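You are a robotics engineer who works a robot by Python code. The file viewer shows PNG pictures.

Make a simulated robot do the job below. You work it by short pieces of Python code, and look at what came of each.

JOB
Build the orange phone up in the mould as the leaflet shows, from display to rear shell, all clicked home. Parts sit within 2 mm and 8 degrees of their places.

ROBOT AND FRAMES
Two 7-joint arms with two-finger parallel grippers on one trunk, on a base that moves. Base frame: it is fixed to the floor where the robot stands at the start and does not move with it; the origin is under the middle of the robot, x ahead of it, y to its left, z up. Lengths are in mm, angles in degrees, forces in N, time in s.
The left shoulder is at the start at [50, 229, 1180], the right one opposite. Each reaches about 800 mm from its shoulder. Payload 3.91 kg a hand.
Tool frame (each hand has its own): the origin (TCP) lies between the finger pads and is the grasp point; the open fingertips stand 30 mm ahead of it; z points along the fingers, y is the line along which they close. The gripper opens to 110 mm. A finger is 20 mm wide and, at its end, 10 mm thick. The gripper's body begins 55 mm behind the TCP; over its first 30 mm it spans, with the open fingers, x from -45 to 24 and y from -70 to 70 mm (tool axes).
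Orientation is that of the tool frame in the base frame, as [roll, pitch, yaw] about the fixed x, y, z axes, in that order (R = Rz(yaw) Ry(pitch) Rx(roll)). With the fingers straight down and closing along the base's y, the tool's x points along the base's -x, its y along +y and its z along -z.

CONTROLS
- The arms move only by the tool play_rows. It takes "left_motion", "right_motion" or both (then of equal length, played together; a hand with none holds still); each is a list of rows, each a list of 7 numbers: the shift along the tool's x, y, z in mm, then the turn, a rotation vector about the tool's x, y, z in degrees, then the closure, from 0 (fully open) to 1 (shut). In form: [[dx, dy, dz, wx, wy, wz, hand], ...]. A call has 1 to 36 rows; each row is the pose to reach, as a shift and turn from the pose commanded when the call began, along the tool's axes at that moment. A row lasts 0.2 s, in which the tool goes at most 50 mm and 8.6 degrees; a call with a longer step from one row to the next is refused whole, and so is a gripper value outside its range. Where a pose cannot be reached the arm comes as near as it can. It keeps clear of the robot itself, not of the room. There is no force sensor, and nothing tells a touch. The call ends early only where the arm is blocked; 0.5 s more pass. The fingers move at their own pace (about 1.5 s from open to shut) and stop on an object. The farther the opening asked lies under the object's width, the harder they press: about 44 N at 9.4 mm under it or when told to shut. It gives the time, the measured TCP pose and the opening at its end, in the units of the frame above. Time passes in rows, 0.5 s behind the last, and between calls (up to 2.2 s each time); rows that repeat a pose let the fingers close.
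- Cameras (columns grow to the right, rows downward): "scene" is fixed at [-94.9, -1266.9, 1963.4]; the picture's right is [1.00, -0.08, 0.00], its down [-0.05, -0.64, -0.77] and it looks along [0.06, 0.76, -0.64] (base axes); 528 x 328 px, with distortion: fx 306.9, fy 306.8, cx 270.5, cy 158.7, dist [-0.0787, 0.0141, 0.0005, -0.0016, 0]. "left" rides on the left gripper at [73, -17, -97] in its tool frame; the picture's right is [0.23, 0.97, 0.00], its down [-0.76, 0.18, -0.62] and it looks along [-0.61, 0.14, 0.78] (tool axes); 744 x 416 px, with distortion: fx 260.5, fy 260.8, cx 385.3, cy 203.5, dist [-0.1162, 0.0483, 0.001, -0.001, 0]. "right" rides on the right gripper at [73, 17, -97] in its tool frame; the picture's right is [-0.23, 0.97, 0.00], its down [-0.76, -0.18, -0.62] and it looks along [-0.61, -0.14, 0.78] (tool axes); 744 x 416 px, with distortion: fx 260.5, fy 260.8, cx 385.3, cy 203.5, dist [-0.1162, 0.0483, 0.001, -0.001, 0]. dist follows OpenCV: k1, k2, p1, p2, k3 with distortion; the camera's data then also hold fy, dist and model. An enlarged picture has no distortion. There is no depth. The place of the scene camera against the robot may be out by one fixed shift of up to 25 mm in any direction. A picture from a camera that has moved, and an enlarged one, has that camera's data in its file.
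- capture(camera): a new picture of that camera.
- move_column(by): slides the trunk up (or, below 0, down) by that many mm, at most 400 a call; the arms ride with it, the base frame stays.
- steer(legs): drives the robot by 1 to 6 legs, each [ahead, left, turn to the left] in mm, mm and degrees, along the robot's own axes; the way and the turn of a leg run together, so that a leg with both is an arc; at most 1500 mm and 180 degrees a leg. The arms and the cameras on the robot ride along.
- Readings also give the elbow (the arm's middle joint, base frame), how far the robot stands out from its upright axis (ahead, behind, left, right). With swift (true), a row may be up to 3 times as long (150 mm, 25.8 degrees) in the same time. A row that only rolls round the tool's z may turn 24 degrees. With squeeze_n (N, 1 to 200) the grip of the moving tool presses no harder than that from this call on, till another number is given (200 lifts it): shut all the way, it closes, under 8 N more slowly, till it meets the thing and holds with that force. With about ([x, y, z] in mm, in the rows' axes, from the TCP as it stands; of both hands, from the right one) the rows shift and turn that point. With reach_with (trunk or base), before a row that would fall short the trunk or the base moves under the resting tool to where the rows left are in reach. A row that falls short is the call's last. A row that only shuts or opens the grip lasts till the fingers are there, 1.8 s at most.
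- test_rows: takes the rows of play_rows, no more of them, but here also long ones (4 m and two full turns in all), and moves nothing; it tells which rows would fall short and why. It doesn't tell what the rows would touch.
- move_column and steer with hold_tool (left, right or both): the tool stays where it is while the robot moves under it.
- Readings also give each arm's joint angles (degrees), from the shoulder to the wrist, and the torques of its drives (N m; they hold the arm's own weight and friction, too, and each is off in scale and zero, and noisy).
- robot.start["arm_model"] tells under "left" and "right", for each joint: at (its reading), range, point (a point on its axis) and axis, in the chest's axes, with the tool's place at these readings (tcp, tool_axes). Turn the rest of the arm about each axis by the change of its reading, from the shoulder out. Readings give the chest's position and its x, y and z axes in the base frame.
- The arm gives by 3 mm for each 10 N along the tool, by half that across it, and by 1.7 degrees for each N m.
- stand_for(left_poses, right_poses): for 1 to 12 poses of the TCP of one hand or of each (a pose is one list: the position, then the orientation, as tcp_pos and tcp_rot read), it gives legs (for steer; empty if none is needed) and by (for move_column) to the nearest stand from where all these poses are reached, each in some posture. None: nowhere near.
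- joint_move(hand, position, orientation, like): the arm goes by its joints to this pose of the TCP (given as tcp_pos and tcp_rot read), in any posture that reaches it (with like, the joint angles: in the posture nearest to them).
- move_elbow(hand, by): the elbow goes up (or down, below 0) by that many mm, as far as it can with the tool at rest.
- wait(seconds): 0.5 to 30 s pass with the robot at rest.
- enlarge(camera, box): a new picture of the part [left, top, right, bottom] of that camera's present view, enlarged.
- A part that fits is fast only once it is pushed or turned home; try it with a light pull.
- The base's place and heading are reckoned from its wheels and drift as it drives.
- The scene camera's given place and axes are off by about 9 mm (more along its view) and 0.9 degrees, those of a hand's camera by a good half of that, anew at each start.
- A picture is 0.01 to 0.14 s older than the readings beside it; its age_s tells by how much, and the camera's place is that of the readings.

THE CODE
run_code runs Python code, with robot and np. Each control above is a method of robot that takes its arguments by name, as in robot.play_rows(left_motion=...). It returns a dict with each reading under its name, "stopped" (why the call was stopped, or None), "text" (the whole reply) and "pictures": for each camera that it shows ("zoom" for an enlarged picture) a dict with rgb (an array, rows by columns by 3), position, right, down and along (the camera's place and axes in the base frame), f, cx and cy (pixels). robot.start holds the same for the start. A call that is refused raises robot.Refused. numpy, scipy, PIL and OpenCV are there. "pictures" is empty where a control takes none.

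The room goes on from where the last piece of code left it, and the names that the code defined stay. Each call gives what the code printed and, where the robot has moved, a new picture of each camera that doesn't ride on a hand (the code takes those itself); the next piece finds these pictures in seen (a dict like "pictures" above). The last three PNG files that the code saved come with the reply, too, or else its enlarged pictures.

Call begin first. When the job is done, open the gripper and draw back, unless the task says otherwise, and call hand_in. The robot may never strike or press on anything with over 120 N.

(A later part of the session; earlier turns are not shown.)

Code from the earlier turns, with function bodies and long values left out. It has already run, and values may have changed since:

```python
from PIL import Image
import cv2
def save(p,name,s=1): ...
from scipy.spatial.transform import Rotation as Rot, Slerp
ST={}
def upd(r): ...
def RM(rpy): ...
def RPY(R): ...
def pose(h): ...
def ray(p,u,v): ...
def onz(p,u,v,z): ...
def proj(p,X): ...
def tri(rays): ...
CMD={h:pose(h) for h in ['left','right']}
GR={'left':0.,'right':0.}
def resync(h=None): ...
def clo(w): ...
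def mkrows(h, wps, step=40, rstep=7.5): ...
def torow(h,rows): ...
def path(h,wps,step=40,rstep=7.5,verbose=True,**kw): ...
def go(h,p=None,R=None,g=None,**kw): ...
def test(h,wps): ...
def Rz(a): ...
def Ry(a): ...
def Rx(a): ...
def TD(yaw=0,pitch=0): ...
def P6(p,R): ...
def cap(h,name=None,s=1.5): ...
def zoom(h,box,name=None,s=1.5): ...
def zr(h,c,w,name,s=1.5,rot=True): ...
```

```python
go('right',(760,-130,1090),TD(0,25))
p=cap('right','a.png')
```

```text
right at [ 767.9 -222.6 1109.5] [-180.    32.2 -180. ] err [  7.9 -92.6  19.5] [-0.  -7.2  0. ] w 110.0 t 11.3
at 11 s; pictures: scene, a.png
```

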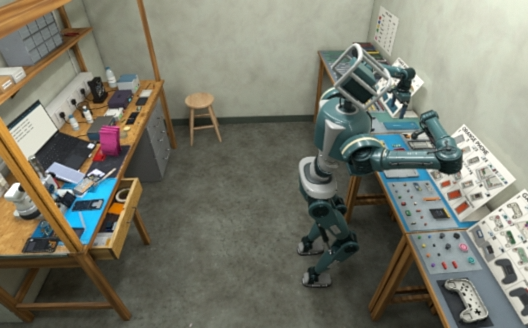

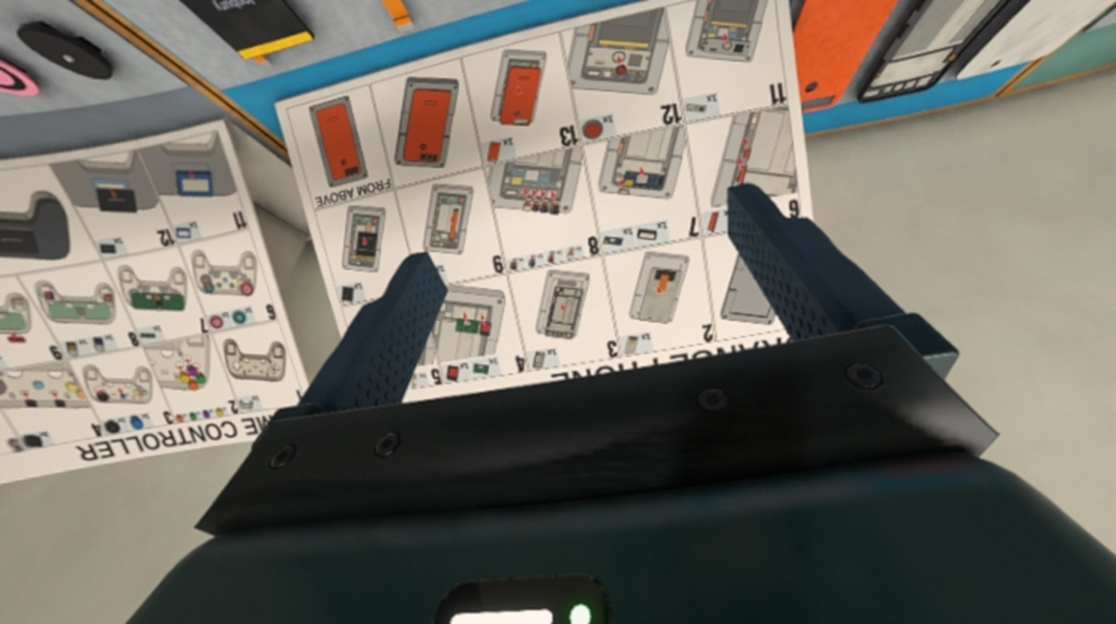

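```python
resync()
print(ST)
print(test('right',[((760,-130,1090),TD(0,25),0)]))
zr('right',(455,35),130,'a.png')
```

```text
{'stopped': None, 'time': 11.3, 'left_tcp_pos': [675.7, 69.3, 1148.9], 'left_tcp_rot': [-180.0, 0.0, 179.9], 'left_grip_width': 110.2, 'left_joint angles': [112.0, 50.6, -85.2, 113.0, -68.1, 104.1, -114.3], 'left_joint torques': [11.3, -2.57, 4.97, -2.08, -0.03, -0.2, -0.19], 'left_elbow': [542.7, 324.6, 1257.5], 'right_tcp_pos': [767.9, -222.6, 1109.5], 'right_tcp_rot': [-180.0, 32.2, -180.0], 'right_grip_width': 110.0, 'right_joint angles': [-66.2, 146.8, 81.2, 114.5, -102.0, 80.7, -97.3], 'right_joint torques': [10.87, 0.25, 5.52, -1.92, -0.52, -0.2, -0.07], 'right_elbow': [591.6, -512.4, 1286.1], 'trunk travel left (down, up)': [-398.0, 105.0], 'robot x, y, heading': [296.2, -130.0, -0.3], 'stands out': [499.0, 295.0, 518.0, 443.0], 'chest position': [293.9, -130.8, 1176.4], 'chest axes': [[1.0, -0.0032, 0.0003], [0.0032, 1.0, -0.0002], [-0.0003, 0.0002, 1.0]], 'arm_model': {'left': {'at': [108.64, 31.14, -88.23, 85.42, -74.76, 102.43, -123.77], 'range': [[-66.0, 170.0], [-23.0, 147.0], [-147.0, 147.0], [2.0, 144.0], [-164.0, 164.0], [-115.0, 115.0], [-172.0, 172.0]], 'point': [[50.0, 164.6, 0.0], [50.0, 229.0, 0.0], [125.4, 277.1, 25.4], [311.0, 372.2, 88.7], [378.6, 306.0, 114.5], [489.4, 140.5, 158.5], [489.4, 140.5, 103.5]], 'axis': [[0.0, -1.0, 0.0], [-0.3196, 0.0, 0.9476], [-0.811, -0.5172, -0.2735], [0.3346, -0.0264, -0.942], [-0.5432, 0.8114, -0.2157], [0.8309, 0.5564, 0.0004], [-0.0006, 0.0002, 1.0]], 'slides': [False, False, False, False, False, False, False], 'tcp': [489.5, 140.4, -31.5], 'tool_axes': [[-1.0, -0.0007, -0.0006], [-0.0007, 1.0, -0.0002], [0.0006, -0.0002, -1.0]]}, 'right': {'at': [-20.76, 135.48, 34.13, 113.34, -49.13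, 78.7, -138.86], 'range': [[-66.0, 170.0], [-23.0, 147.0], [-147.0, 147.0], [2.0, 144.0], [-164.0, 164.0], [-115.0, 115.0], [-172.0, 172.0]], 'point': [[50.0, -164.6, 0.0], [50.0, -229.0, 0.0], [73.5, -294.2, 62.0], [146.6, -438.3, 208.2], [229.4, -386.1, 202.2], [380.1, -254.5, 162.3], [380.1, -254.5, 107.3]], 'axis': [[0.0, -1.0, 0.0], [-0.9351, 0.0, 0.3544], [0.2527, -0.7011, 0.6668], [-0.319, 0.5902, 0.7415], [0.7385, 0.6451, -0.1959], [-0.6579, 0.7531, 0.0], [0.0001, 0.0001, -1.0]], 'slides': [False, False, False, False, False, False, False], 'tcp': [380.1, -254.5, -27.7], 'tool_axes': [[-1.0, 0.0, -0.0001], [0.0, 1.0, 0.0001], [0.0001, 0.0001, -1.0]]}}, "right joints allow a turn about the tool's z of": [270.0, -70.0], "left joints allow a turn about the tool's z of": [60.0, -310.0], 'right hand out of reach, approached as far as the arm can': 'row 4 (row 4: joint 1, 2 at its end (1 is at the shoulder); short by 27.0 mm and 2.0 degrees)'}
right hand would fall short: row 1 (row 1: joint 1, 2 at its end (1 is at the shoulder); short by 95.0 mm and 8.0 degrees; another posture of the arm reaches the last pose; with reach_with the robot looks for a place from which the rows are in reach)
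at 11 s; pictures: scene, a.png
```

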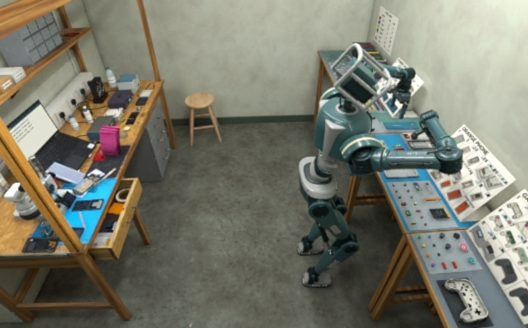

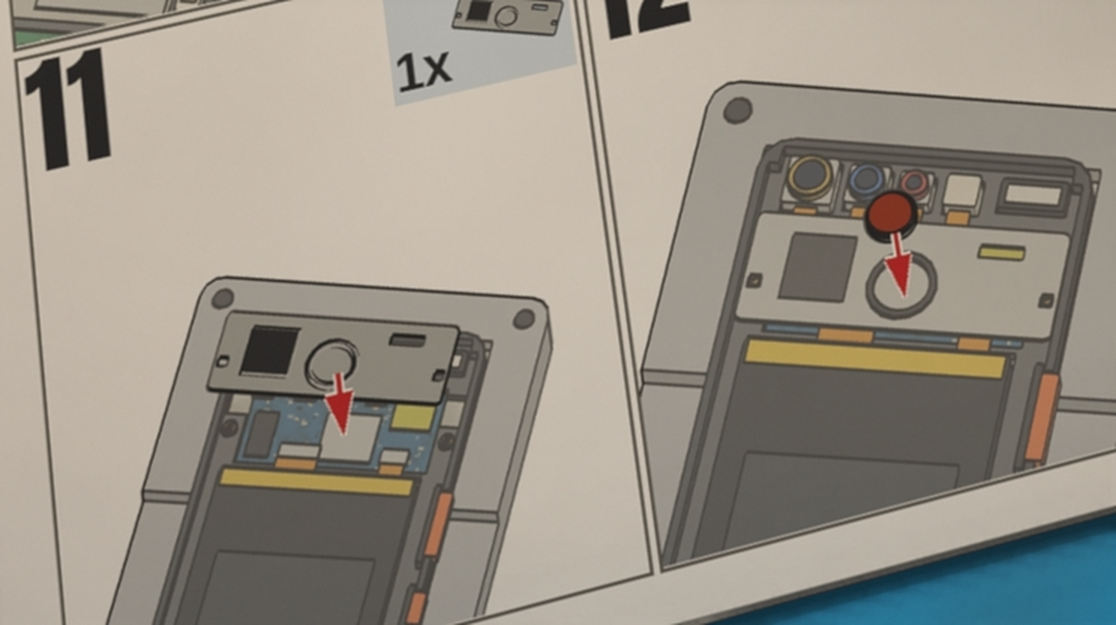

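```python
import time,datetime
AM=robot.start['arm_model']
def upd(r):
    for k in [k for k in ST if 'out of reach' in k or 'blocked' in k]: ST.pop(k)
    for k,v in r.items():
        if k not in('pictures','text','arm_model'): ST[k]=v
    return r
KNOWN=set(k for k in ST if 'out of reach' not in k)
def path(h,wps,step=40,rstep=7.5,verbose=True,**kw):
    rows=mkrows(h,wps,step,rstep)
    while rows:
        c,rows=rows[:36],rows[36:]
        r=upd(robot.play_rows(**{h+'_motion':torow(h,c)},**kw))
        CMD[h]=(c[-1][0],c[-1][1]);GR[h]=c[-1][2]
        ex={k:v for k,v in r.items() if k not in KNOWN and k not in('pictures','text')}
        if ex: print('EXTRA',ex)
        if r['stopped'] or any('out of reach' in k for k in ex):
            print('STOPPED',r['stopped']); resync(h); print(pose(h)[0]); raise RuntimeError('stopped')
    p,R=pose(h)
    if verbose: print(h,'at',p,'err',p-CMD[h][0],Rot.from_matrix(R@CMD[h][1].T).as_rotvec(degrees=True),'w',ST[h+'_grip_width'],'t',ST['time'])
    return r
def FK(h,q,full=False):
    m=AM[h];T=np.eye(4);pts=[]
    for i in range(7):
        a=np.array(m['axis'][i]);a=a/np.linalg.norm(a);pt=np.array(m['point'][i])
        pts.append(T[:3,:3]@pt+T[:3,3])
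        R=Rot.from_rotvec(a*np.radians(q[i]-m['at'][i])).as_matrix();A=np.eye(4);A[:3,:3]=R;A[:3,3]=pt-R@pt
        T=T@A
    C=np.array(ST['chest axes']).T;c=np.array(ST['chest position'])
    p=C@(T[:3,:3]@np.array(m['tcp'])+T[:3,3])+c;R=C@T[:3,:3]@np.array(m['tool_axes']).T
    if full: return p,R,[C@x+c for x in pts]
    return p,R
for h in ['left','right']: print(FK(h,ST[h+'_joint angles'])[0],pose(h)[0])
p,R=FK('right',[112,50.6,-85.2,113,-68.1,104.1,-114.3]);print(p,RPY(R))
go('right',(680,-360,1170),TD())
r=upd(robot.joint_move(hand='right',position=[680,-340,1160],orientation=[180,0,180],like=[112,50.6,-85.2,113,-68.1,104.1,-114.3]));print(r['text']);resync()
```

```text
[ 676.43   67.83 1147.91] [ 675.7   69.3 1148.9]
[ 768.4  -223.18 1108.13] [ 767.9 -222.6 1109.5]
[ 675.11 -331.91 1148.09] [179.99   0.04 179.86]
right at [ 679.6 -360.9 1172.4] err [-0.4 -0.9  2.4] [-0.   0.1  0.3] w 110.0 t 12.7
time: 18.2
left_tcp_pos: [675.9, 69.0, 1148.8]
left_tcp_rot: [-180.0, 0.0, 179.8]
left_grip_width: 110.2
left_joint angles: [111.9, 50.7, -85.3, 113.1, -68.2, 104.0, -114.3]
left_joint torques: [10.51, -2.43, 5.35, -1.58, -0.01, -0.2, -0.14]
left_elbow: [539.8, 324.3, 1258.6]
right_tcp_pos: [679.8, -339.8, 1160.5]
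right_tcp_rot: [-180.0, 0.1, 179.7]
right_grip_width: 110.0
right_joint angles: [110.0, 50.9, -81.4, 111.0, -68.8, 107.3, -115.7]
right_joint torques: [9.11, -1.02, 5.52, -2.41, 0.13, 0.08, -0.02]
right_elbow: [539.3, -588.3, 1252.9]
trunk travel left (down, up): [-398.0, 105.0]
robot x, y, heading: [296.2, -130.0, -0.3]
stands out: [432.0, 295.0, 518.0, 521.0]
chest position: [293.7, -130.8, 1177.7]
chest axes: [[1.0, -0.0032, 0.0001], [0.0032, 1.0, 0.0], [-0.0001, 0.0, 1.0]]
at 18 s; pictures: scene
```

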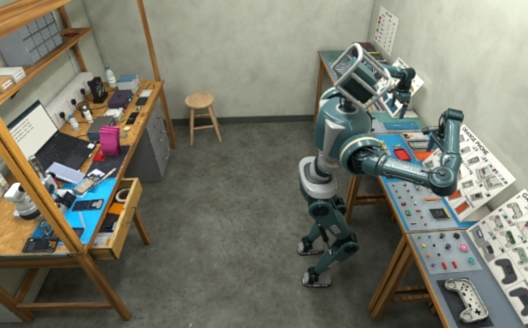

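```python
from PIL import ImageDraw
def ortho(p,c,size,z,res=None,name=None,grid=10,marks=None,W=1000):
    # top view, up=+x, left=+y ; size=(sx,sy)
    sx,sy=size; res=res or max(sx,sy)/W
    H=int(sx/res);Wd=int(sy/res)
    xs=c[0]+sx/2-(np.arange(H)+.5)*res; ys=c[1]+sy/2-(np.arange(Wd)+.5)*res
    X,Y=np.meshgrid(xs,ys,indexing='ij')
    uv=proj(p,np.stack([X.ravel(),Y.ravel(),np.full(X.size,z)],1)).reshape(H,Wd,2).astype('float32')
    im=cv2.remap(np.asarray(p['rgb']).astype('uint8'),uv[...,0],uv[...,1],cv2.INTER_CUBIC)
    raw=im.copy()
    I=Image.fromarray(im);d=ImageDraw.Draw(I,'RGBA')
    topx=lambda x,y:((c[1]+sy/2-y)/res-.5,(c[0]+sx/2-x)/res-.5)
    if grid:
        for x in np.arange(np.ceil((c[0]-sx/2)/grid)*grid,c[0]+sx/2,grid):
            v=topx(x,0)[1]; d.line([(0,v),(Wd,v)],fill=(255,0,255,60)); d.text((2,v-11),'%g'%x,fill=(255,0,255,255))
        for y in np.arange(np.ceil((c[1]-sy/2)/grid)*grid,c[1]+sy/2,grid):
            u=topx(0,y)[0]; d.line([(u,0),(u,H)],fill=(255,0,255,60)); d.text((u+2,2),'%g'%y,fill=(255,0,255,255))
    for m in marks or []:
        m=np.atleast_2d(m)
        if len(m)==1:
            u,v=topx(*m[0][:2]); d.line([(u-6,v),(u+6,v)],fill=(0,255,0,255));d.line([(u,v-6),(u,v+6)],fill=(0,255,0,255))
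        else: d.line([topx(*q[:2]) for q in list(m)+[m[0]]],fill=(0,255,0,255))
    if name: I.save(name)
    return I
go('right',(700,-340,1020),TD())
go('left',(760,60,1020),TD())
pr=cap('right','a.png');pl=cap('left','b.png')
```

```text
right at [ 700.  -340.1 1021.8] err [ 0.  -0.1  1.8] [ 0.  -0.1  0.3] w 110.0 t 19.6
left at [ 760.3   59.  1019.4] err [ 0.3 -1.  -0.6] [-0.   0.  -0.2] w 110.2 t 21.0
at 21 s; pictures: scene, a.png, b.png
```

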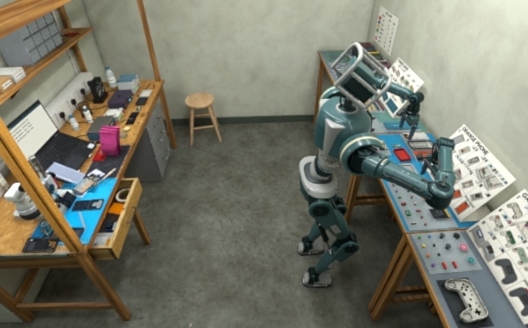

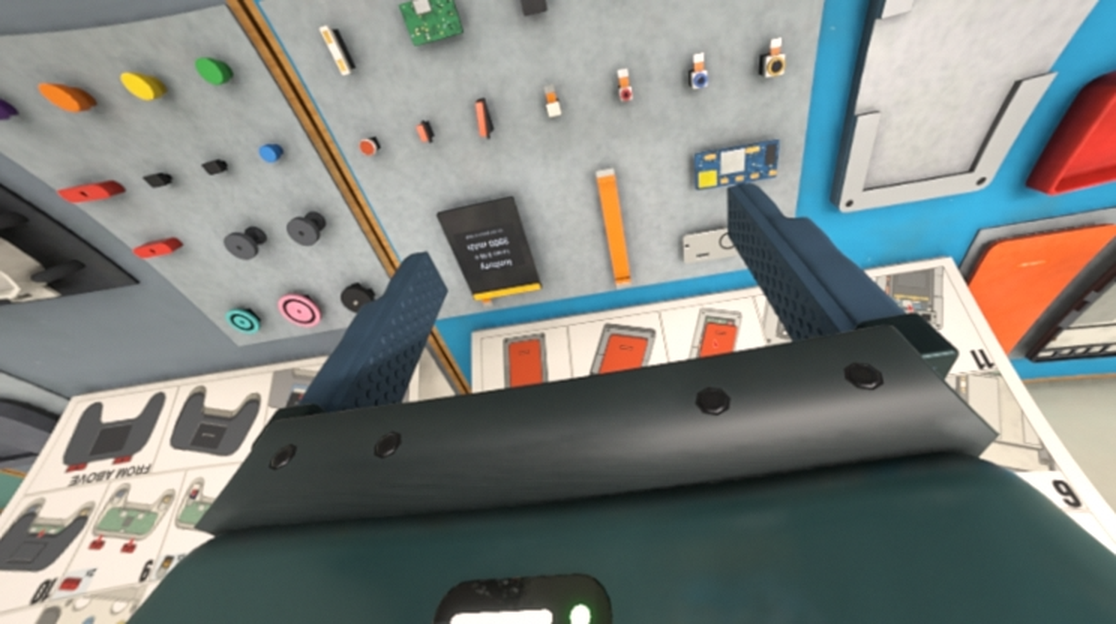

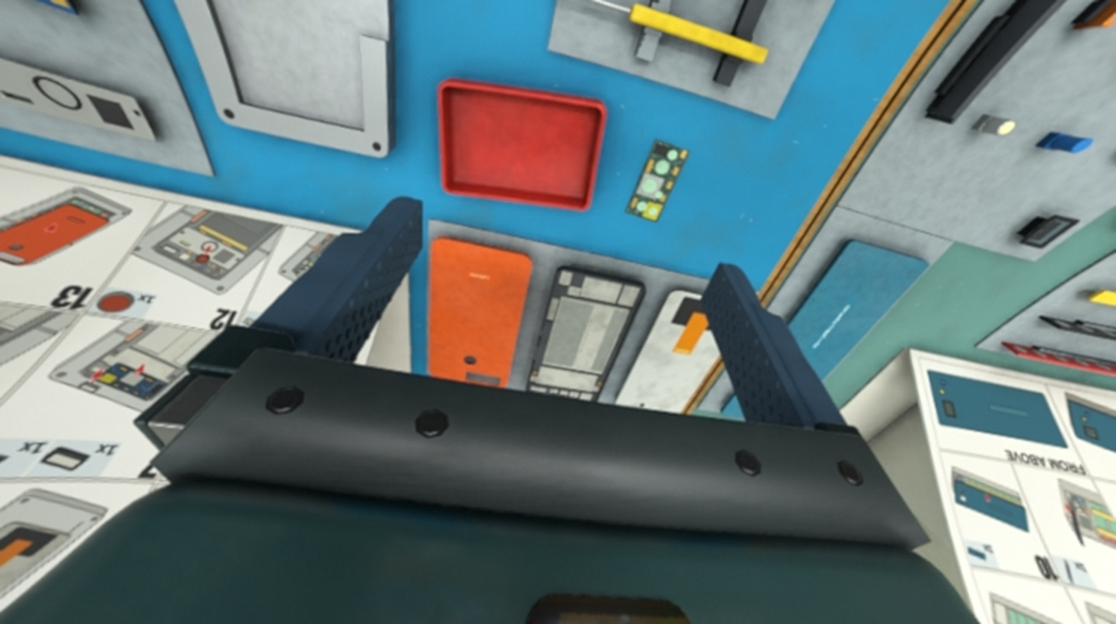

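```python
import os
def tiles(h,box,z):
    w,hh=744/z,416/z
    x0,y0,x1,y1=box
    x0=max(0,x0);y0=max(0,y0);x1=min(744,x1);y1=min(416,y1)
    nx=max(1,int(np.ceil((x1-x0-w)/(w*.85)-1e-6))+1);ny=max(1,int(np.ceil((y1-y0-hh)/(hh*.85)-1e-6))+1)
    cxs=[(x0+x1)/2] if nx==1 else np.linspace(x0+w/2,x1-w/2,nx)
    cys=[(y0+y1)/2] if ny==1 else np.linspace(y0+hh/2,y1-hh/2,ny)
    out=[]
    for cy in cys:
        for cx in cxs:
            a=min(max(cx-w/2,0),744-w);b=min(max(cy-hh/2,0),416-hh)
            out.append(zoom(h,[a,b,a+w,b+hh]))
    return out
CAL={'left':[],'right':[]}
def calshot(h):
    T=tiles(h,[120,0,660,240],2.5)
    CAL[h].append(dict(tiles=T,pose=pose(h),full=cap(h),q=list(ST[h+'_joint angles'])))
t0=time.time()
go('left',(700,150,1080),TD())
for p,R in [((700,-340,1020),TD()),((660,-340,960),TD(0,-15)),((700,-400,970),TD(30,-10)),((700,-280,970),TD(-30,-10)),((740,-300,960),TD(0,-25)),((640,-260,980),Rx(15)@TD(0,10)),((690,-230,970),Rx(-15)@TD(-15,-10)),((720,-220,980),TD(45,-10)),((690,-130,980),TD(0,-10))]:
    go('right',p,R);calshot('right')
print(time.time()-t0)
save(CAL['right'][-1]['tiles'][0],'a.png',1);save(CAL['right'][-1]['full'],'b.png',1);save(CAL['right'][1]['tiles'][1],'c.png',1)
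print([{k:v for k,v in t.items() if k in('f','cx','cy','position','age_s')} for t in CAL['right'][-1]['tiles']])
```

```text
left at [ 701.4  150.4 1079.3] err [ 1.4  0.4 -0.7] [-0.1 -0.1 -0.2] w 110.2 t 22.3
right at [ 700.  -340.2 1022.2] err [ 0.  -0.2  2.2] [ 0.1 -0.1  0.3] w 110.0 t 22.5
right at [ 657.2 -340.4  960.9] err [-2.8 -0.4  0.9] [0.1  0.   0.17] w 110.0 t 23.4
right at [ 700.  -399.7  968.9] err [ 0.   0.3 -1.1] [-0.02  0.22  0.48] w 110.0 t 25.0
right at [ 700.8 -279.5  969.4] err [ 0.8  0.5 -0.6] [-0.26  0.15  0.15] w 110.0 t 26.9
right at [ 740.1 -301.2  959.8] err [ 0.1 -1.2 -0.2] [0.  0.  0.4] w 110.0 t 28.4
right at [ 640.1 -258.9  979.8] err [ 0.1  1.1 -0.2] [ 0.18  0.15 -0.06] w 110.0 t 30.2
right at [ 689.6 -229.6  969.4] err [-0.4  0.4 -0.6] [-0.22  0.44  0.05] w 110.0 t 31.6
right at [ 719.5 -219.1  980.7] err [-0.5  0.9  0.7] [-0.   0.   0.3] w 110.0 t 34.0
right at [ 690.  -130.9  978.4] err [ 0.  -0.9 -1.6] [-0.2   0.2   0.04] w 110.0 t 35.9
78.66529440879822
[{'position': array([ 634.2, -113.2, 1088. ]), 'f': 600.7, 'cx': 659.9, 'cy': 502.7, 'age_s': 0.037}, {'position': array([ 634.2, -113.2, 1088. ]), 'f': 597.8, 'cx': 59.5, 'cy': 502.2, 'age_s': 0.037}, {'position': array([ 634.2, -113.2, 1088. ]), 'f': 610.0, 'cx': 665.7, 'cy': 326.0, 'age_s': 0.037}, {'position': array([ 634.2, -113.2, 1088. ]), 'f': 606.1, 'cx': 54.6, 'cy': 325.4, 'age_s': 0.037}]
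at 36 s; pictures: scene, a.png, b.png, c.png
```

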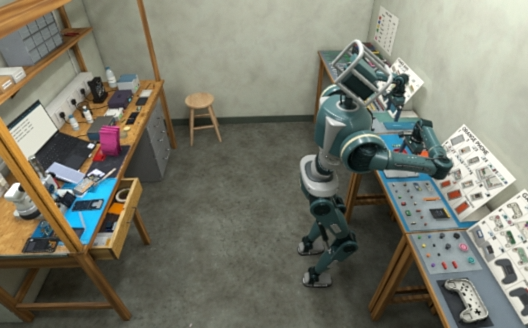

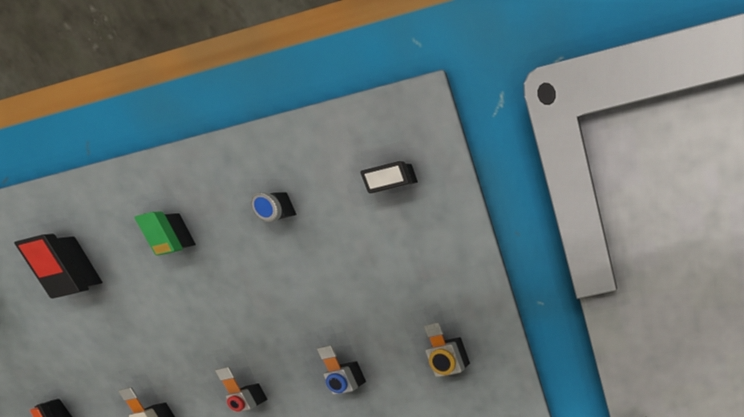

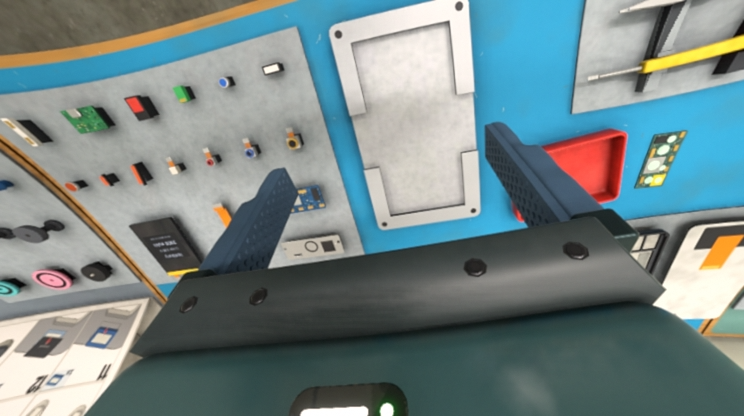

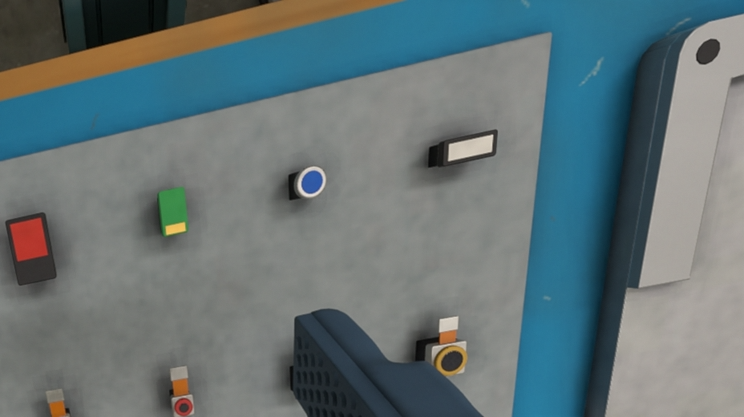

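```python
go('right',(650,-420,1050),TD())
for p,R in [((690,-110,1030),TD()),((670,-150,970),TD(0,-15)),((700,-170,970),TD(-40,-10)),((700,-80,970),TD(30,-10)),((770,-60,970),TD(0,-25)),((640,-110,980),Rx(-15)@TD(0,10)),((700,-130,970),Rx(15)@TD(-15,-10)),((800,60,990),TD(0,-10)),((900,110,990),TD(0,-10)),((880,130,980),TD(-20,0))]:
    go('left',p,R);calshot('left')
save(CAL['left'][-2]['full'],'a.png',1.5);save(CAL['left'][-1]['full'],'b.png',1.5)
```

```text
right at [ 651.7 -420.8 1049.3] err [ 1.7 -0.8 -0.7] [0.2 0.1 0.3] w 110.0 t 37.9
left at [ 690.  -110.7 1028.9] err [ 0.  -0.7 -1.1] [ 0.1 -0.  -0.1] w 110.2 t 39.8
left at [ 669.3 -151.1  967.9] err [-0.7 -1.1 -2.1] [0.19 0.   0.05] w 110.2 t 40.6
left at [ 702.1 -169.1  970.3] err [2.1 0.9 0.3] [-0.08  0.06  0.12] w 110.2 t 42.2
left at [700.8 -78.8 969.7] err [ 0.8  1.2 -0.3] [0.  0.  0.3] w 110.2 t 44.7
left at [771.2 -61.4 970.6] err [ 1.2 -1.4  0.6] [-0.09 -0.    0.04] w 110.2 t 46.4
left at [ 642.2 -109.9  979.4] err [ 2.2  0.1 -0.6] [-0.07 -0.25 -0.13] w 110.2 t 48.0
left at [ 701.7 -129.7  969.6] err [ 1.7  0.3 -0.4] [ 0.11  0.06 -0.18] w 110.2 t 49.7
left at [801.1  58.8 991.1] err [ 1.1 -1.2  1.1] [-0.1   0.1  -0.08] w 110.2 t 51.3
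left at [899.  108.8 991.3] err [-1.  -1.2  1.3] [-0.1   0.2  -0.08] w 110.2 t 52.3
left at [880.3 129.1 980.8] err [ 0.3 -0.9  0.8] [-0.13 -0.06  0.1 ] w 110.2 t 53.4
at 53 s; pictures: scene, a.png, b.png
```

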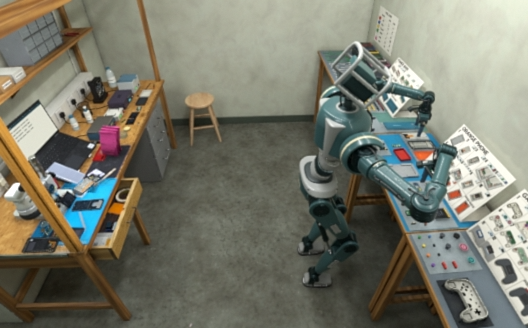

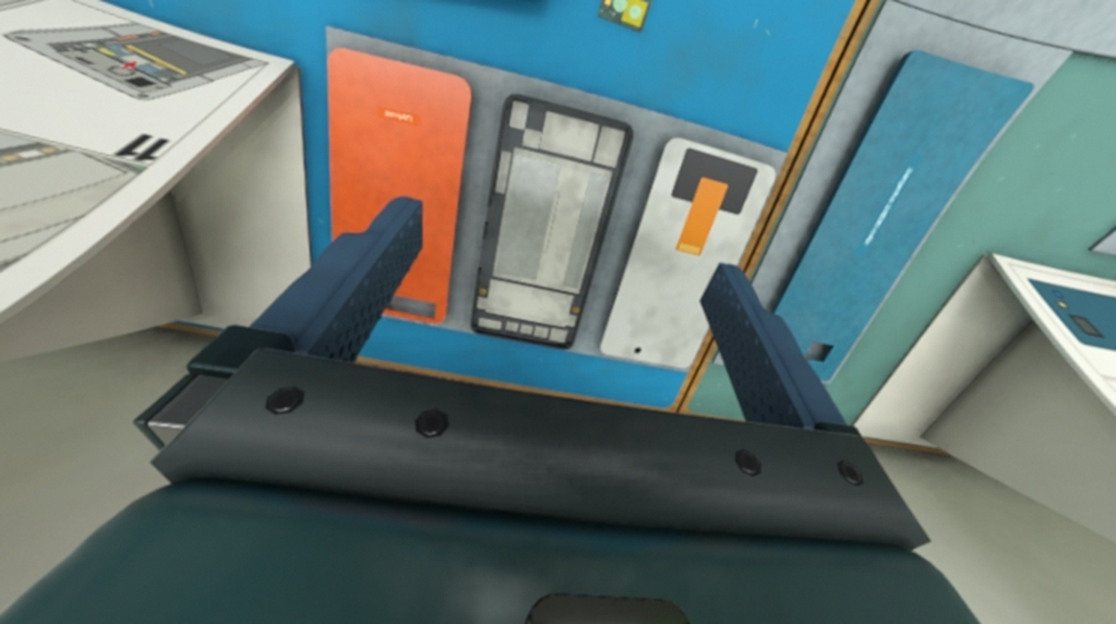

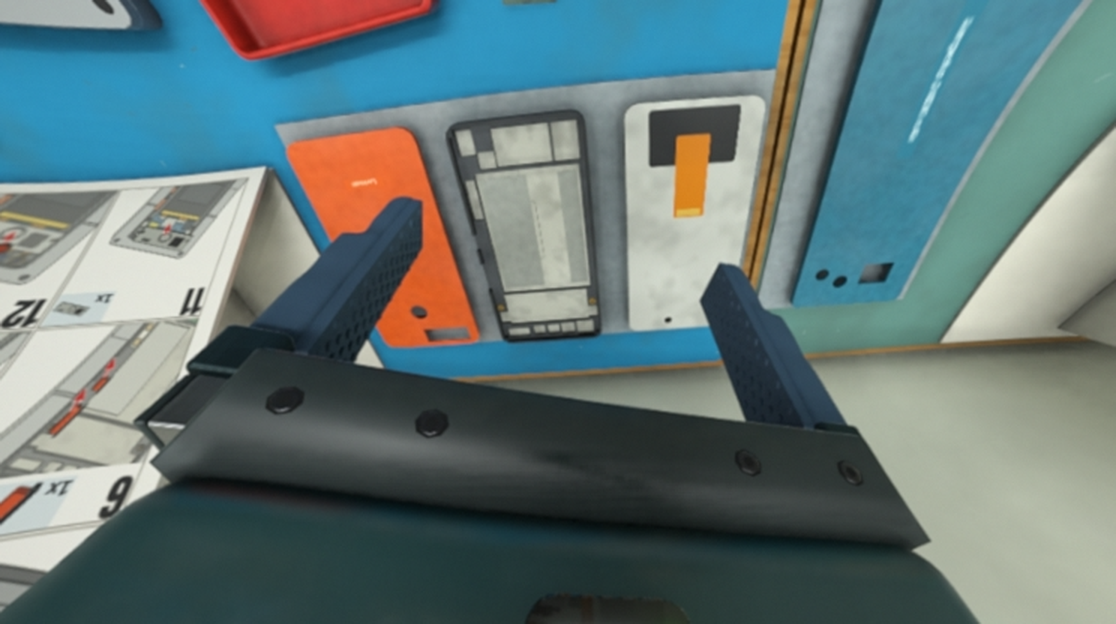

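```python
MP={'left':[(0,560),(140,460),(130,420),(195,330),(245,315),(325,230),(392,190),(430,195),(430,255),(368,357),(742,410),(694,300),(714,254),(744,258),(795,318),(855,415),(945,540),(1116,624),(0,624)],
'right':[(0,624),(185,530),(268,400),(296,390),(350,308),(405,244),(435,246),(454,290),(412,396),(780,332),(720,237),(720,178),(757,174),(788,208),(813,212),(884,306),(928,308),(966,348),(1010,435),(1116,560),(1116,624)]}
MASK={}
for h in MP:
    m=np.full((416,744),255,'uint8');cv2.fillPoly(m,[(np.array(MP[h])/1.5).astype('int32')],0);MASK[h]=m
DIST=np.array([-0.1162,0.0483,0.001,-0.001,0])
def n2full(x,y):
    k1,k2,p1,p2,k3=DIST;r2=x*x+y*y;g=1+k1*r2+k2*r2**2
    return (x*g+2*p1*x*y+p2*(r2+2*x*x))*260.5+385.3,(y*g+p1*(r2+2*y*y)+2*p2*x*y)*260.8+203.5
def camof(p):
    C=np.stack([p['right'],p['down'],p['along']],1); U,_,Vt=np.linalg.svd(C); return np.array(p['position'],float),U@Vt
def sample(T,x,y):
    # sample tiles at normalised coords
    best=np.full(x.shape,-1e9,'float32');out=np.zeros(x.shape+(3,),'uint8')
    for t in T:
        if t.get('dist') is not None: u,v=n2full(x,y); bonus=-1000
        else: u=x*t['f']+t['cx'];v=y*t['f']+t['cy'];bonus=0
        u=u.astype('float32');v=v.astype('float32')
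        H,W=t['rgb'].shape[:2]
        m=np.minimum(np.minimum(u,W-1-u),np.minimum(v,H-1-v)); m=np.where(m>=0,m+bonus,-1e9)
        sel=m>best
        if sel.any():
            im=cv2.remap(np.ascontiguousarray(t['rgb']).astype('uint8'),u,v,cv2.INTER_CUBIC,borderMode=cv2.BORDER_REPLICATE)
            out[sel]=im[sel];best[sel]=m[sel]
    return out,best>-1e8
def rect(T,cam,c,size,z,res):
    sx,sy=size;H=int(round(sx/res));Wd=int(round(sy/res))
    xs=c[0]+sx/2-(np.arange(H)+.5)*res; ys=c[1]+sy/2-(np.arange(Wd)+.5)*res
    X,Y=np.meshgrid(xs,ys,indexing='ij')
    Pc=(np.stack([X,Y,np.full(X.shape,float(z))],-1)-cam[0])@cam[1]
    zz=np.maximum(Pc[...,2],1e-3);x=np.clip(Pc[...,0]/zz,-3,3);y=np.clip(Pc[...,1]/zz,-3,3)
    im,ok=sample(T,x,y)
    return im,ok,x,y
sift=cv2.SIFT_create(nfeatures=6000,contrastThreshold=0.008)
def feats(h,T,cam,z=852,res=0.3,c=None,size=(440,560),mask=None):
    if c is None:
        d=cam[1]@np.array([0,-.35,1]);c=cam[0]+d*(z-cam[0][2])/d[2]
    im,ok,x,y=rect(T,cam,c,size,z,res)
    u,v=n2full(x,y)
    m=cv2.remap(MASK[h] if mask is None else mask,u.astype('float32'),v.astype('float32'),cv2.INTER_NEAREST)&(ok*255).astype('uint8')
    m=cv2.erode(m,np.ones((15,15),'uint8'))
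    g=cv2.cvtColor(im,cv2.COLOR_RGB2GRAY)
    kp,de=sift.detectAndCompute(g,m)
    uv=np.array([k.pt for k in kp])-0.25
    W=np.stack([c[0]+size[0]/2-(uv[:,1]+.5)*res,c[1]+size[1]/2-(uv[:,0]+.5)*res,np.full(len(uv),z)],1)
    Pc=(W-cam[0])@cam[1]
    keep=(W[:,0]>585)&(W[:,0]<1030)&~((W[:,0]>850)&(W[:,1]<-50))
    return dict(W=W[keep],n=(Pc[:,:2]/Pc[:,2:])[keep],de=de[keep],sz=np.array([k.size for k in kp])[keep]*res,ang=np.array([k.angle for k in kp])[keep],im=im)
SH=[]
for h in ['right','left']:
    for s in CAL[h]:
        s['h']=h;s['cam0']=camof(s['tiles'][0]);s['F']=feats(h,s['tiles'],s['cam0']);SH.append(s)
print([len(s['F']['W']) for s in SH])
bf=cv2.BFMatcher()
def match(A,B,gate=25,ratio=.75):
    ms=bf.knnMatch(A['de'],B['de'],k=2);o=[]
    for a,b in ms:
        i,j=a.queryIdx,a.trainIdx
        if a.distance<ratio*b.distance and np.linalg.norm(A['W'][i]-B['W'][j])<gate and abs((A['ang'][i]-B['ang'][j]+180)%360-180)<20: o.append((i,j))
    return np.array(o).reshape(-1,2)
PM={}
for i in range(len(SH)):
    for j in range(i+1,len(SH)):
        m=match(SH[i]['F'],SH[j]['F'])
        if len(m)>=15: PM[i,j]=m
print({k:len(v) for k,v in PM.items()})
Image.fromarray(SH[1]['F']['im']).resize((1120,880)).save('a.png')
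```

```text
[2083, 1233, 1719, 1399, 1539, 1812, 1604, 1589, 1573, 1578, 1149, 1312, 927, 1513, 1397, 1262, 1546, 1486, 1223]
{(0, 1): 217, (0, 2): 213, (0, 3): 151, (0, 4): 159, (0, 5): 129, (0, 6): 155, (0, 7): 217, (0, 8): 47, (0, 9): 64, (0, 10): 54, (0, 11): 75, (0, 12): 49, (0, 13): 44, (0, 14): 28, (1, 2): 89, (1, 3): 95, (1, 4): 118, (1, 5): 85, (1, 6): 80, (1, 7): 56, (1, 9): 23, (1, 10): 18, (1, 11): 28, (2, 3): 57, (2, 4): 79, (2, 5): 49, (2, 6): 78, (2, 7): 182, (2, 8): 17, (3, 4): 169, (3, 5): 106, (3, 6): 213, (3, 7): 165, (3, 8): 49, (3, 9): 63, (3, 10): 60, (3, 11): 93, (3, 12): 60, (3, 13): 47, (3, 14): 17, (4, 5): 89, (4, 6): 116, (4, 7): 78, (4, 8): 20, (4, 9): 22, (4, 11): 24, (4, 12): 27, (4, 13): 22, (4, 14): 15, (4, 15): 15, (5, 6): 115, (5, 7): 107, (5, 8): 53, (5, 9): 91, (5, 10): 96, (5, 11): 107, (5, 12): 87, (5, 13): 34, (5, 14): 77, (5, 15): 26, (6, 7): 170, (6, 8): 138, (6, 9): 124, (6, 10): 152, (6, 11): 194, (6, 12): 105, (6, 13): 68, (6, 14): 51, (6, 15): 33, (7, 8): 70, (7, 9): 94, (7, 10): 93, (7, 11): 127, (7, 12): 116, (7, 13): 66, (7, 14): 49, (7, 15): 28, (8, 9): 129, (8, 10): 131, (8, 11): 178, (8, 12): 91, (8, 13): 71, (8, 14): 100, (8, 15): 84, (8, 16): 33, (9, 10): 179, (9, 11): 156, (9, 12): 118, (9, 13): 102, (9, 14): 95, (9, 15): 204, (9, 16): 25, (10, 11): 143, (10, 12): 84, (10, 13): 39, (10, 14): 77, (10, 15): 100, (11, 12): 116, (11, 13): 58, (11, 14): 60, (11, 15): 84, (12, 13): 113, (12, 14): 43, (12, 15): 48, (13, 14): 38, (13, 15): 66, (13, 16): 87, (14, 15): 31, (15, 16): 24, (16, 17): 57, (16, 18): 55, (17, 18): 226}
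at 53 s; pictures: a.png
```

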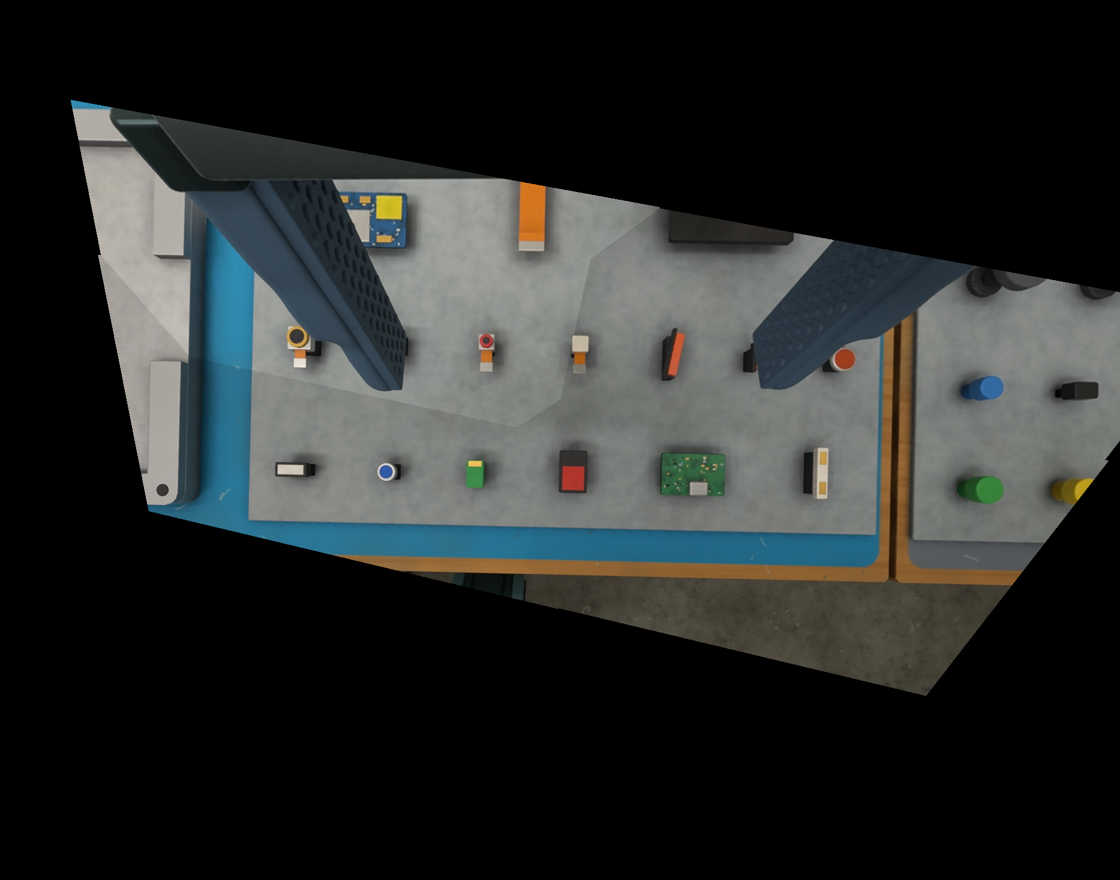

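```python
import scipy.sparse as sp, scipy.sparse.linalg as spl
par={}
def find(a):
    while par.setdefault(a,a)!=a:
        par[a]=par[par[a]];a=par[a]
    return a
for (i,j),m in PM.items():
    for a,b in m: par[find((i,a))]=find((j,b))
tr={}
for k in list(par): tr.setdefault(find(k),[]).append(k)
tracks=[t for t in tr.values() if len(set(i for i,_ in t))==len(t) and len(t)>=2]
print(len(tracks),sum(len(t)>=3 for t in tracks))
def expm(v): return Rot.from_rotvec(v).as_matrix()
def shotcam(s,mount,dev):
    o,C=s['cam0']
    # mount: shift, turn in camera axes ; dev: shift, turn in base axes about camera
    return o+C@mount[:3]+dev[:3], expm(dev[3:])@C@expm(mount[3:])
def BA(tracks,x=None,X=None,it=12,sp_=0.8,sr=0.15,estf=False):
    ns=len(SH);si=np.array([i for t in tracks for i,_ in t]);pi=np.array([k for k,t in enumerate(tracks) for _ in t])
    ob=np.array([SH[i]['F']['n'][a] for t in tracks for i,a in t]);sz=np.array([SH[i]['F']['sz'][a] for t in tracks for i,a in t])
    sig=np.sqrt(0.5**2+(0.25*sz)**2)/600
    hi=np.array([0 if s['h']=='right' else 1 for s in SH])
    if x is None: x=np.zeros(14+6*ns)
    if X is None: X=np.array([np.mean([SH[i]['F']['W'][a] for i,a in t],0) for t in tracks])
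    def res(x,X):
        cams=[shotcam(s,x[6*hi[k]:6*hi[k]+6],x[14+6*k:20+6*k]) for k,s in enumerate(SH)]
        o=np.array([c[0] for c in cams])[si];C=np.array([c[1] for c in cams])[si]
        Pc=np.einsum('ni,nij->nj',X[pi]-o,C)
        return (Pc[:,:2]/Pc[:,2:]*(1+x[12+hi[si]])[:,None]-ob)/sig[:,None]
    ps=np.concatenate([[8]*3,[.02]*3,[8]*3,[.02]*3,[.02 if estf else 1e-7]*2]+[[sp_]*3+[np.radians(sr)]*3]*ns)
    n=len(si);rows=np.arange(2*n).reshape(n,2)
    for k in range(it):
        r=res(x,X);e=np.linalg.norm(r,axis=1);c=max(2,30/2**k);w=1/np.sqrt(1+(e/c)**2)
        I=[];J=[];V=[]
        def add(col,d): I.append(rows.ravel());J.append(np.repeat(col,2));V.append((d*w[:,None]).ravel())
        for a in range(6):
            ep=1e-3 if a<3 else 1e-6
            y=x.copy();y[a]+=ep;y[6+a]+=ep;add(6*hi[si]+a,(res(y,X)-r)/ep)
            y=x.copy();y[14+a::6]+=ep;add(14+6*si+a,(res(y,X)-r)/ep)
        y=x.copy();y[12:14]+=1e-6;add(12+hi[si],(res(y,X)-r)/1e-6)
        for a in range(3):
            Y=X.copy();Y[:,a]+=1e-3;add(len(x)+3*pi+a,(res(x,Y)-r)/1e-3)
        N=len(x)+X.size
        Jm=sp.csr_matrix((np.concatenate(V),(np.concatenate(I),np.concatenate(J))),shape=(2*n,N))
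        pr=np.zeros(N);pr[:len(x)]=1/ps**2;pr[len(x):]=1/40**2
        g=Jm.T@(r*w[:,None]).ravel();g[:len(x)]+=x/ps**2
        Hm=(Jm.T@Jm+sp.diags(pr)).tocsc()
        d=-spl.spsolve(Hm,g);x=x+d[:len(x)];X=X+d[len(x):].reshape(-1,3)
    e=np.linalg.norm(res(x,X),axis=1)
    emax=np.zeros(len(tracks));np.maximum.at(emax,pi,e)
    print('med',np.median(e),'inl',np.mean(e<2))
    return x,X,emax
def rep(x):
    for k,h in enumerate(['right','left']): print(h,x[6*k:6*k+3],np.degrees(x[6*k+3:6*k+6]),'f',x[12+k]*100)
    D=x[14:].reshape(-1,6).copy();D[:,3:]=np.degrees(D[:,3:]);print(D)
x,X,em=BA(tracks)
k=em<2.5;tracks=[t for t,a in zip(tracks,k) if a];X=X[k]
x,X,em=BA(tracks,x,X,8);rep(x)
x2,X2,_=BA(tracks,x,X,8,estf=True);print(x2[:14]*np.array([1,1,1,57.3,57.3,57.3]*2+[100,100]))
print(np.histogram(X[:,2],np.arange(835,880,1)))
```

```text
2565 1066
med 0.2659707520929861 inl 0.9644978223571334
med 0.24997756362077253 inl 0.9943973567016233
right [0.82 3.13 2.04] [-0.14  0.16  0.1 ] f 7.10612880269772e-10
left [ 1.51 -0.31 -1.3 ] [0.16 0.03 0.14] f -1.8033946244010923e-10
[[-0.33 -0.78 -0.71 -0.06  0.04  0.12]
 [-0.2   0.43 -0.07  0.07  0.05  0.01]
 [ 0.77 -0.66 -0.31 -0.   -0.09  0.03]
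 [ 0.22  0.87  0.18  0.1  -0.03 -0.06]
 [ 0.2  -0.   -0.15 -0.06  0.   -0.02]
 [ 0.93 -0.39  0.1  -0.04 -0.15  0.03]
 [-0.4   0.95  0.51 -0.09  0.07 -0.07]
 [-0.17  0.08 -0.13 -0.01  0.06 -0.07]
 [ 0.07 -0.02  0.47  0.06 -0.02 -0.04]
 [-0.09 -0.45  0.13  0.02  0.07 -0.01]
 [ 0.51  0.54  0.04 -0.   -0.02  0.06]
 [-0.13 -1.1  -0.47  0.03 -0.12  0.05]
 [-0.56  0.39 -0.09  0.04 -0.01 -0.01]
 [-0.6   0.35  0.44 -0.01  0.09  0.02]
 [-0.79  0.12  0.82 -0.08  0.01 -0.  ]
 [ 0.05  0.32  0.11  0.02 -0.02  0.03]
 [-0.05 -0.13 -0.07 -0.08  0.07  0.01]
 [-0.23 -0.3  -0.22  0.01 -0.07 -0.1 ]
 [ 0.78 -0.21 -0.57 -0.01 -0.03 -0.09]]
med 0.25017416307948154 inl 0.9943973567016233
[ 0.82  3.12  1.95 -0.15  0.16  0.1   1.51 -0.31 -1.3   0.16  0.03  0.14  0.04 -0.01]
(array([  0,   1,   0,   1,   0,   0,   0,   6,   1,   3,   0,   3,   3,   3,  17,  91, 118, 112, 257,  58,  36,  28,  24,  17,  29, 109,  82, 435, 347, 163,
       311,  45,  20,  13,   7,   1,   4,   2,   3,   3,   5,   1,   0,   1]), array([835, 836, 837, 838, 839, 840, 841, 842, 843, 844, 845, 846, 847, 848, 849, 850, 851, 852, 853, 854, 855, 856, 857, 858, 859, 860, 861, 862, 863, 864,
       865, 866, 867, 868, 869, 870, 871, 872, 873, 874, 875, 876, 877, 878, 879]))
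at 53 s; pictures: none, as the robot has not moved
```

```python
MOUNT={'right':x[0:6].copy(),'left':x[6:12].copy()}
for k,s in enumerate(SH): s['cam']=shotcam(s,MOUNT[s['h']],x[14+6*k:20+6*k])
good=np.array([len(t)>=3 for t in tracks])
def annot(im,c,size,res,grid=10,marks=None,name=None,texts=None):
    sx,sy=size;H,Wd=im.shape[:2]
    I=Image.fromarray(im);d=ImageDraw.Draw(I,'RGBA')
    topx=lambda x,y:((c[1]+sy/2-y)/res-.5,(c[0]+sx/2-x)/res-.5)
    if grid:
        for xx in np.arange(np.ceil((c[0]-sx/2)/grid)*grid,c[0]+sx/2,grid):
            v=topx(xx,0)[1]; d.line([(0,v),(Wd,v)],fill=(255,0,255,50)); d.text((2,v-11),'%g'%xx,fill=(255,0,255,255))
        for y in np.arange(np.ceil((c[1]-sy/2)/grid)*grid,c[1]+sy/2,grid):
            u=topx(0,y)[0]; d.line([(u,0),(u,H)],fill=(255,0,255,50)); d.text((u+2,2),'%g'%y,fill=(255,0,255,255))
    for m in marks or []:
        m=np.atleast_2d(m)
        if len(m)==1:
            u,v=topx(*m[0][:2]); d.line([(u-6,v),(u+6,v)],fill=(0,255,0,255));d.line([(u,v-6),(u,v+6)],fill=(0,255,0,255))
        else: d.line([topx(*q[:2]) for q in list(m)+[m[0]]],fill=(0,255,0,255))
    for q,t in texts or []:
        d.text(topx(q[0],q[1]),t,fill=(255,255,0,255),stroke_width=1,stroke_fill=(0,0,0,255))
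    if name: I.save(name)
    return I
def top(s,c,size,z,name=None,W=1100,grid=10,marks=None,texts=None):
    res=max(size)/W
    im,ok,_,_=rect(s['tiles'],s['cam'],c,size,z,res)
    return annot(im,c,size,res,grid,marks,name,texts)
def thin(Xs,d):
    o=[]
    for q in Xs:
        if all(np.linalg.norm(q[:2]-a[:2])>d for a in o): o.append(q)
    return o
order=np.argsort([-len(t) for t in tracks]);Xg=[X[i] for i in order if len(tracks[i])>=3]
tx=[(q,'%.1f'%(q[2]-800)) for q in thin(Xg,9)]
top(SH[0],(730,-340),(240,340),853,'a.png',grid=20,texts=tx)
top(SH[9],(700,-140),(240,300),862,'b.png',grid=20,texts=tx)
top(SH[17],(920,90),(220,320),862,'c.png',grid=20,texts=[(q,'%.1f'%(q[2]-800)) for q in thin(X[order],9)])
```

```text
at 53 s; pictures: a.png, b.png, c.png
```

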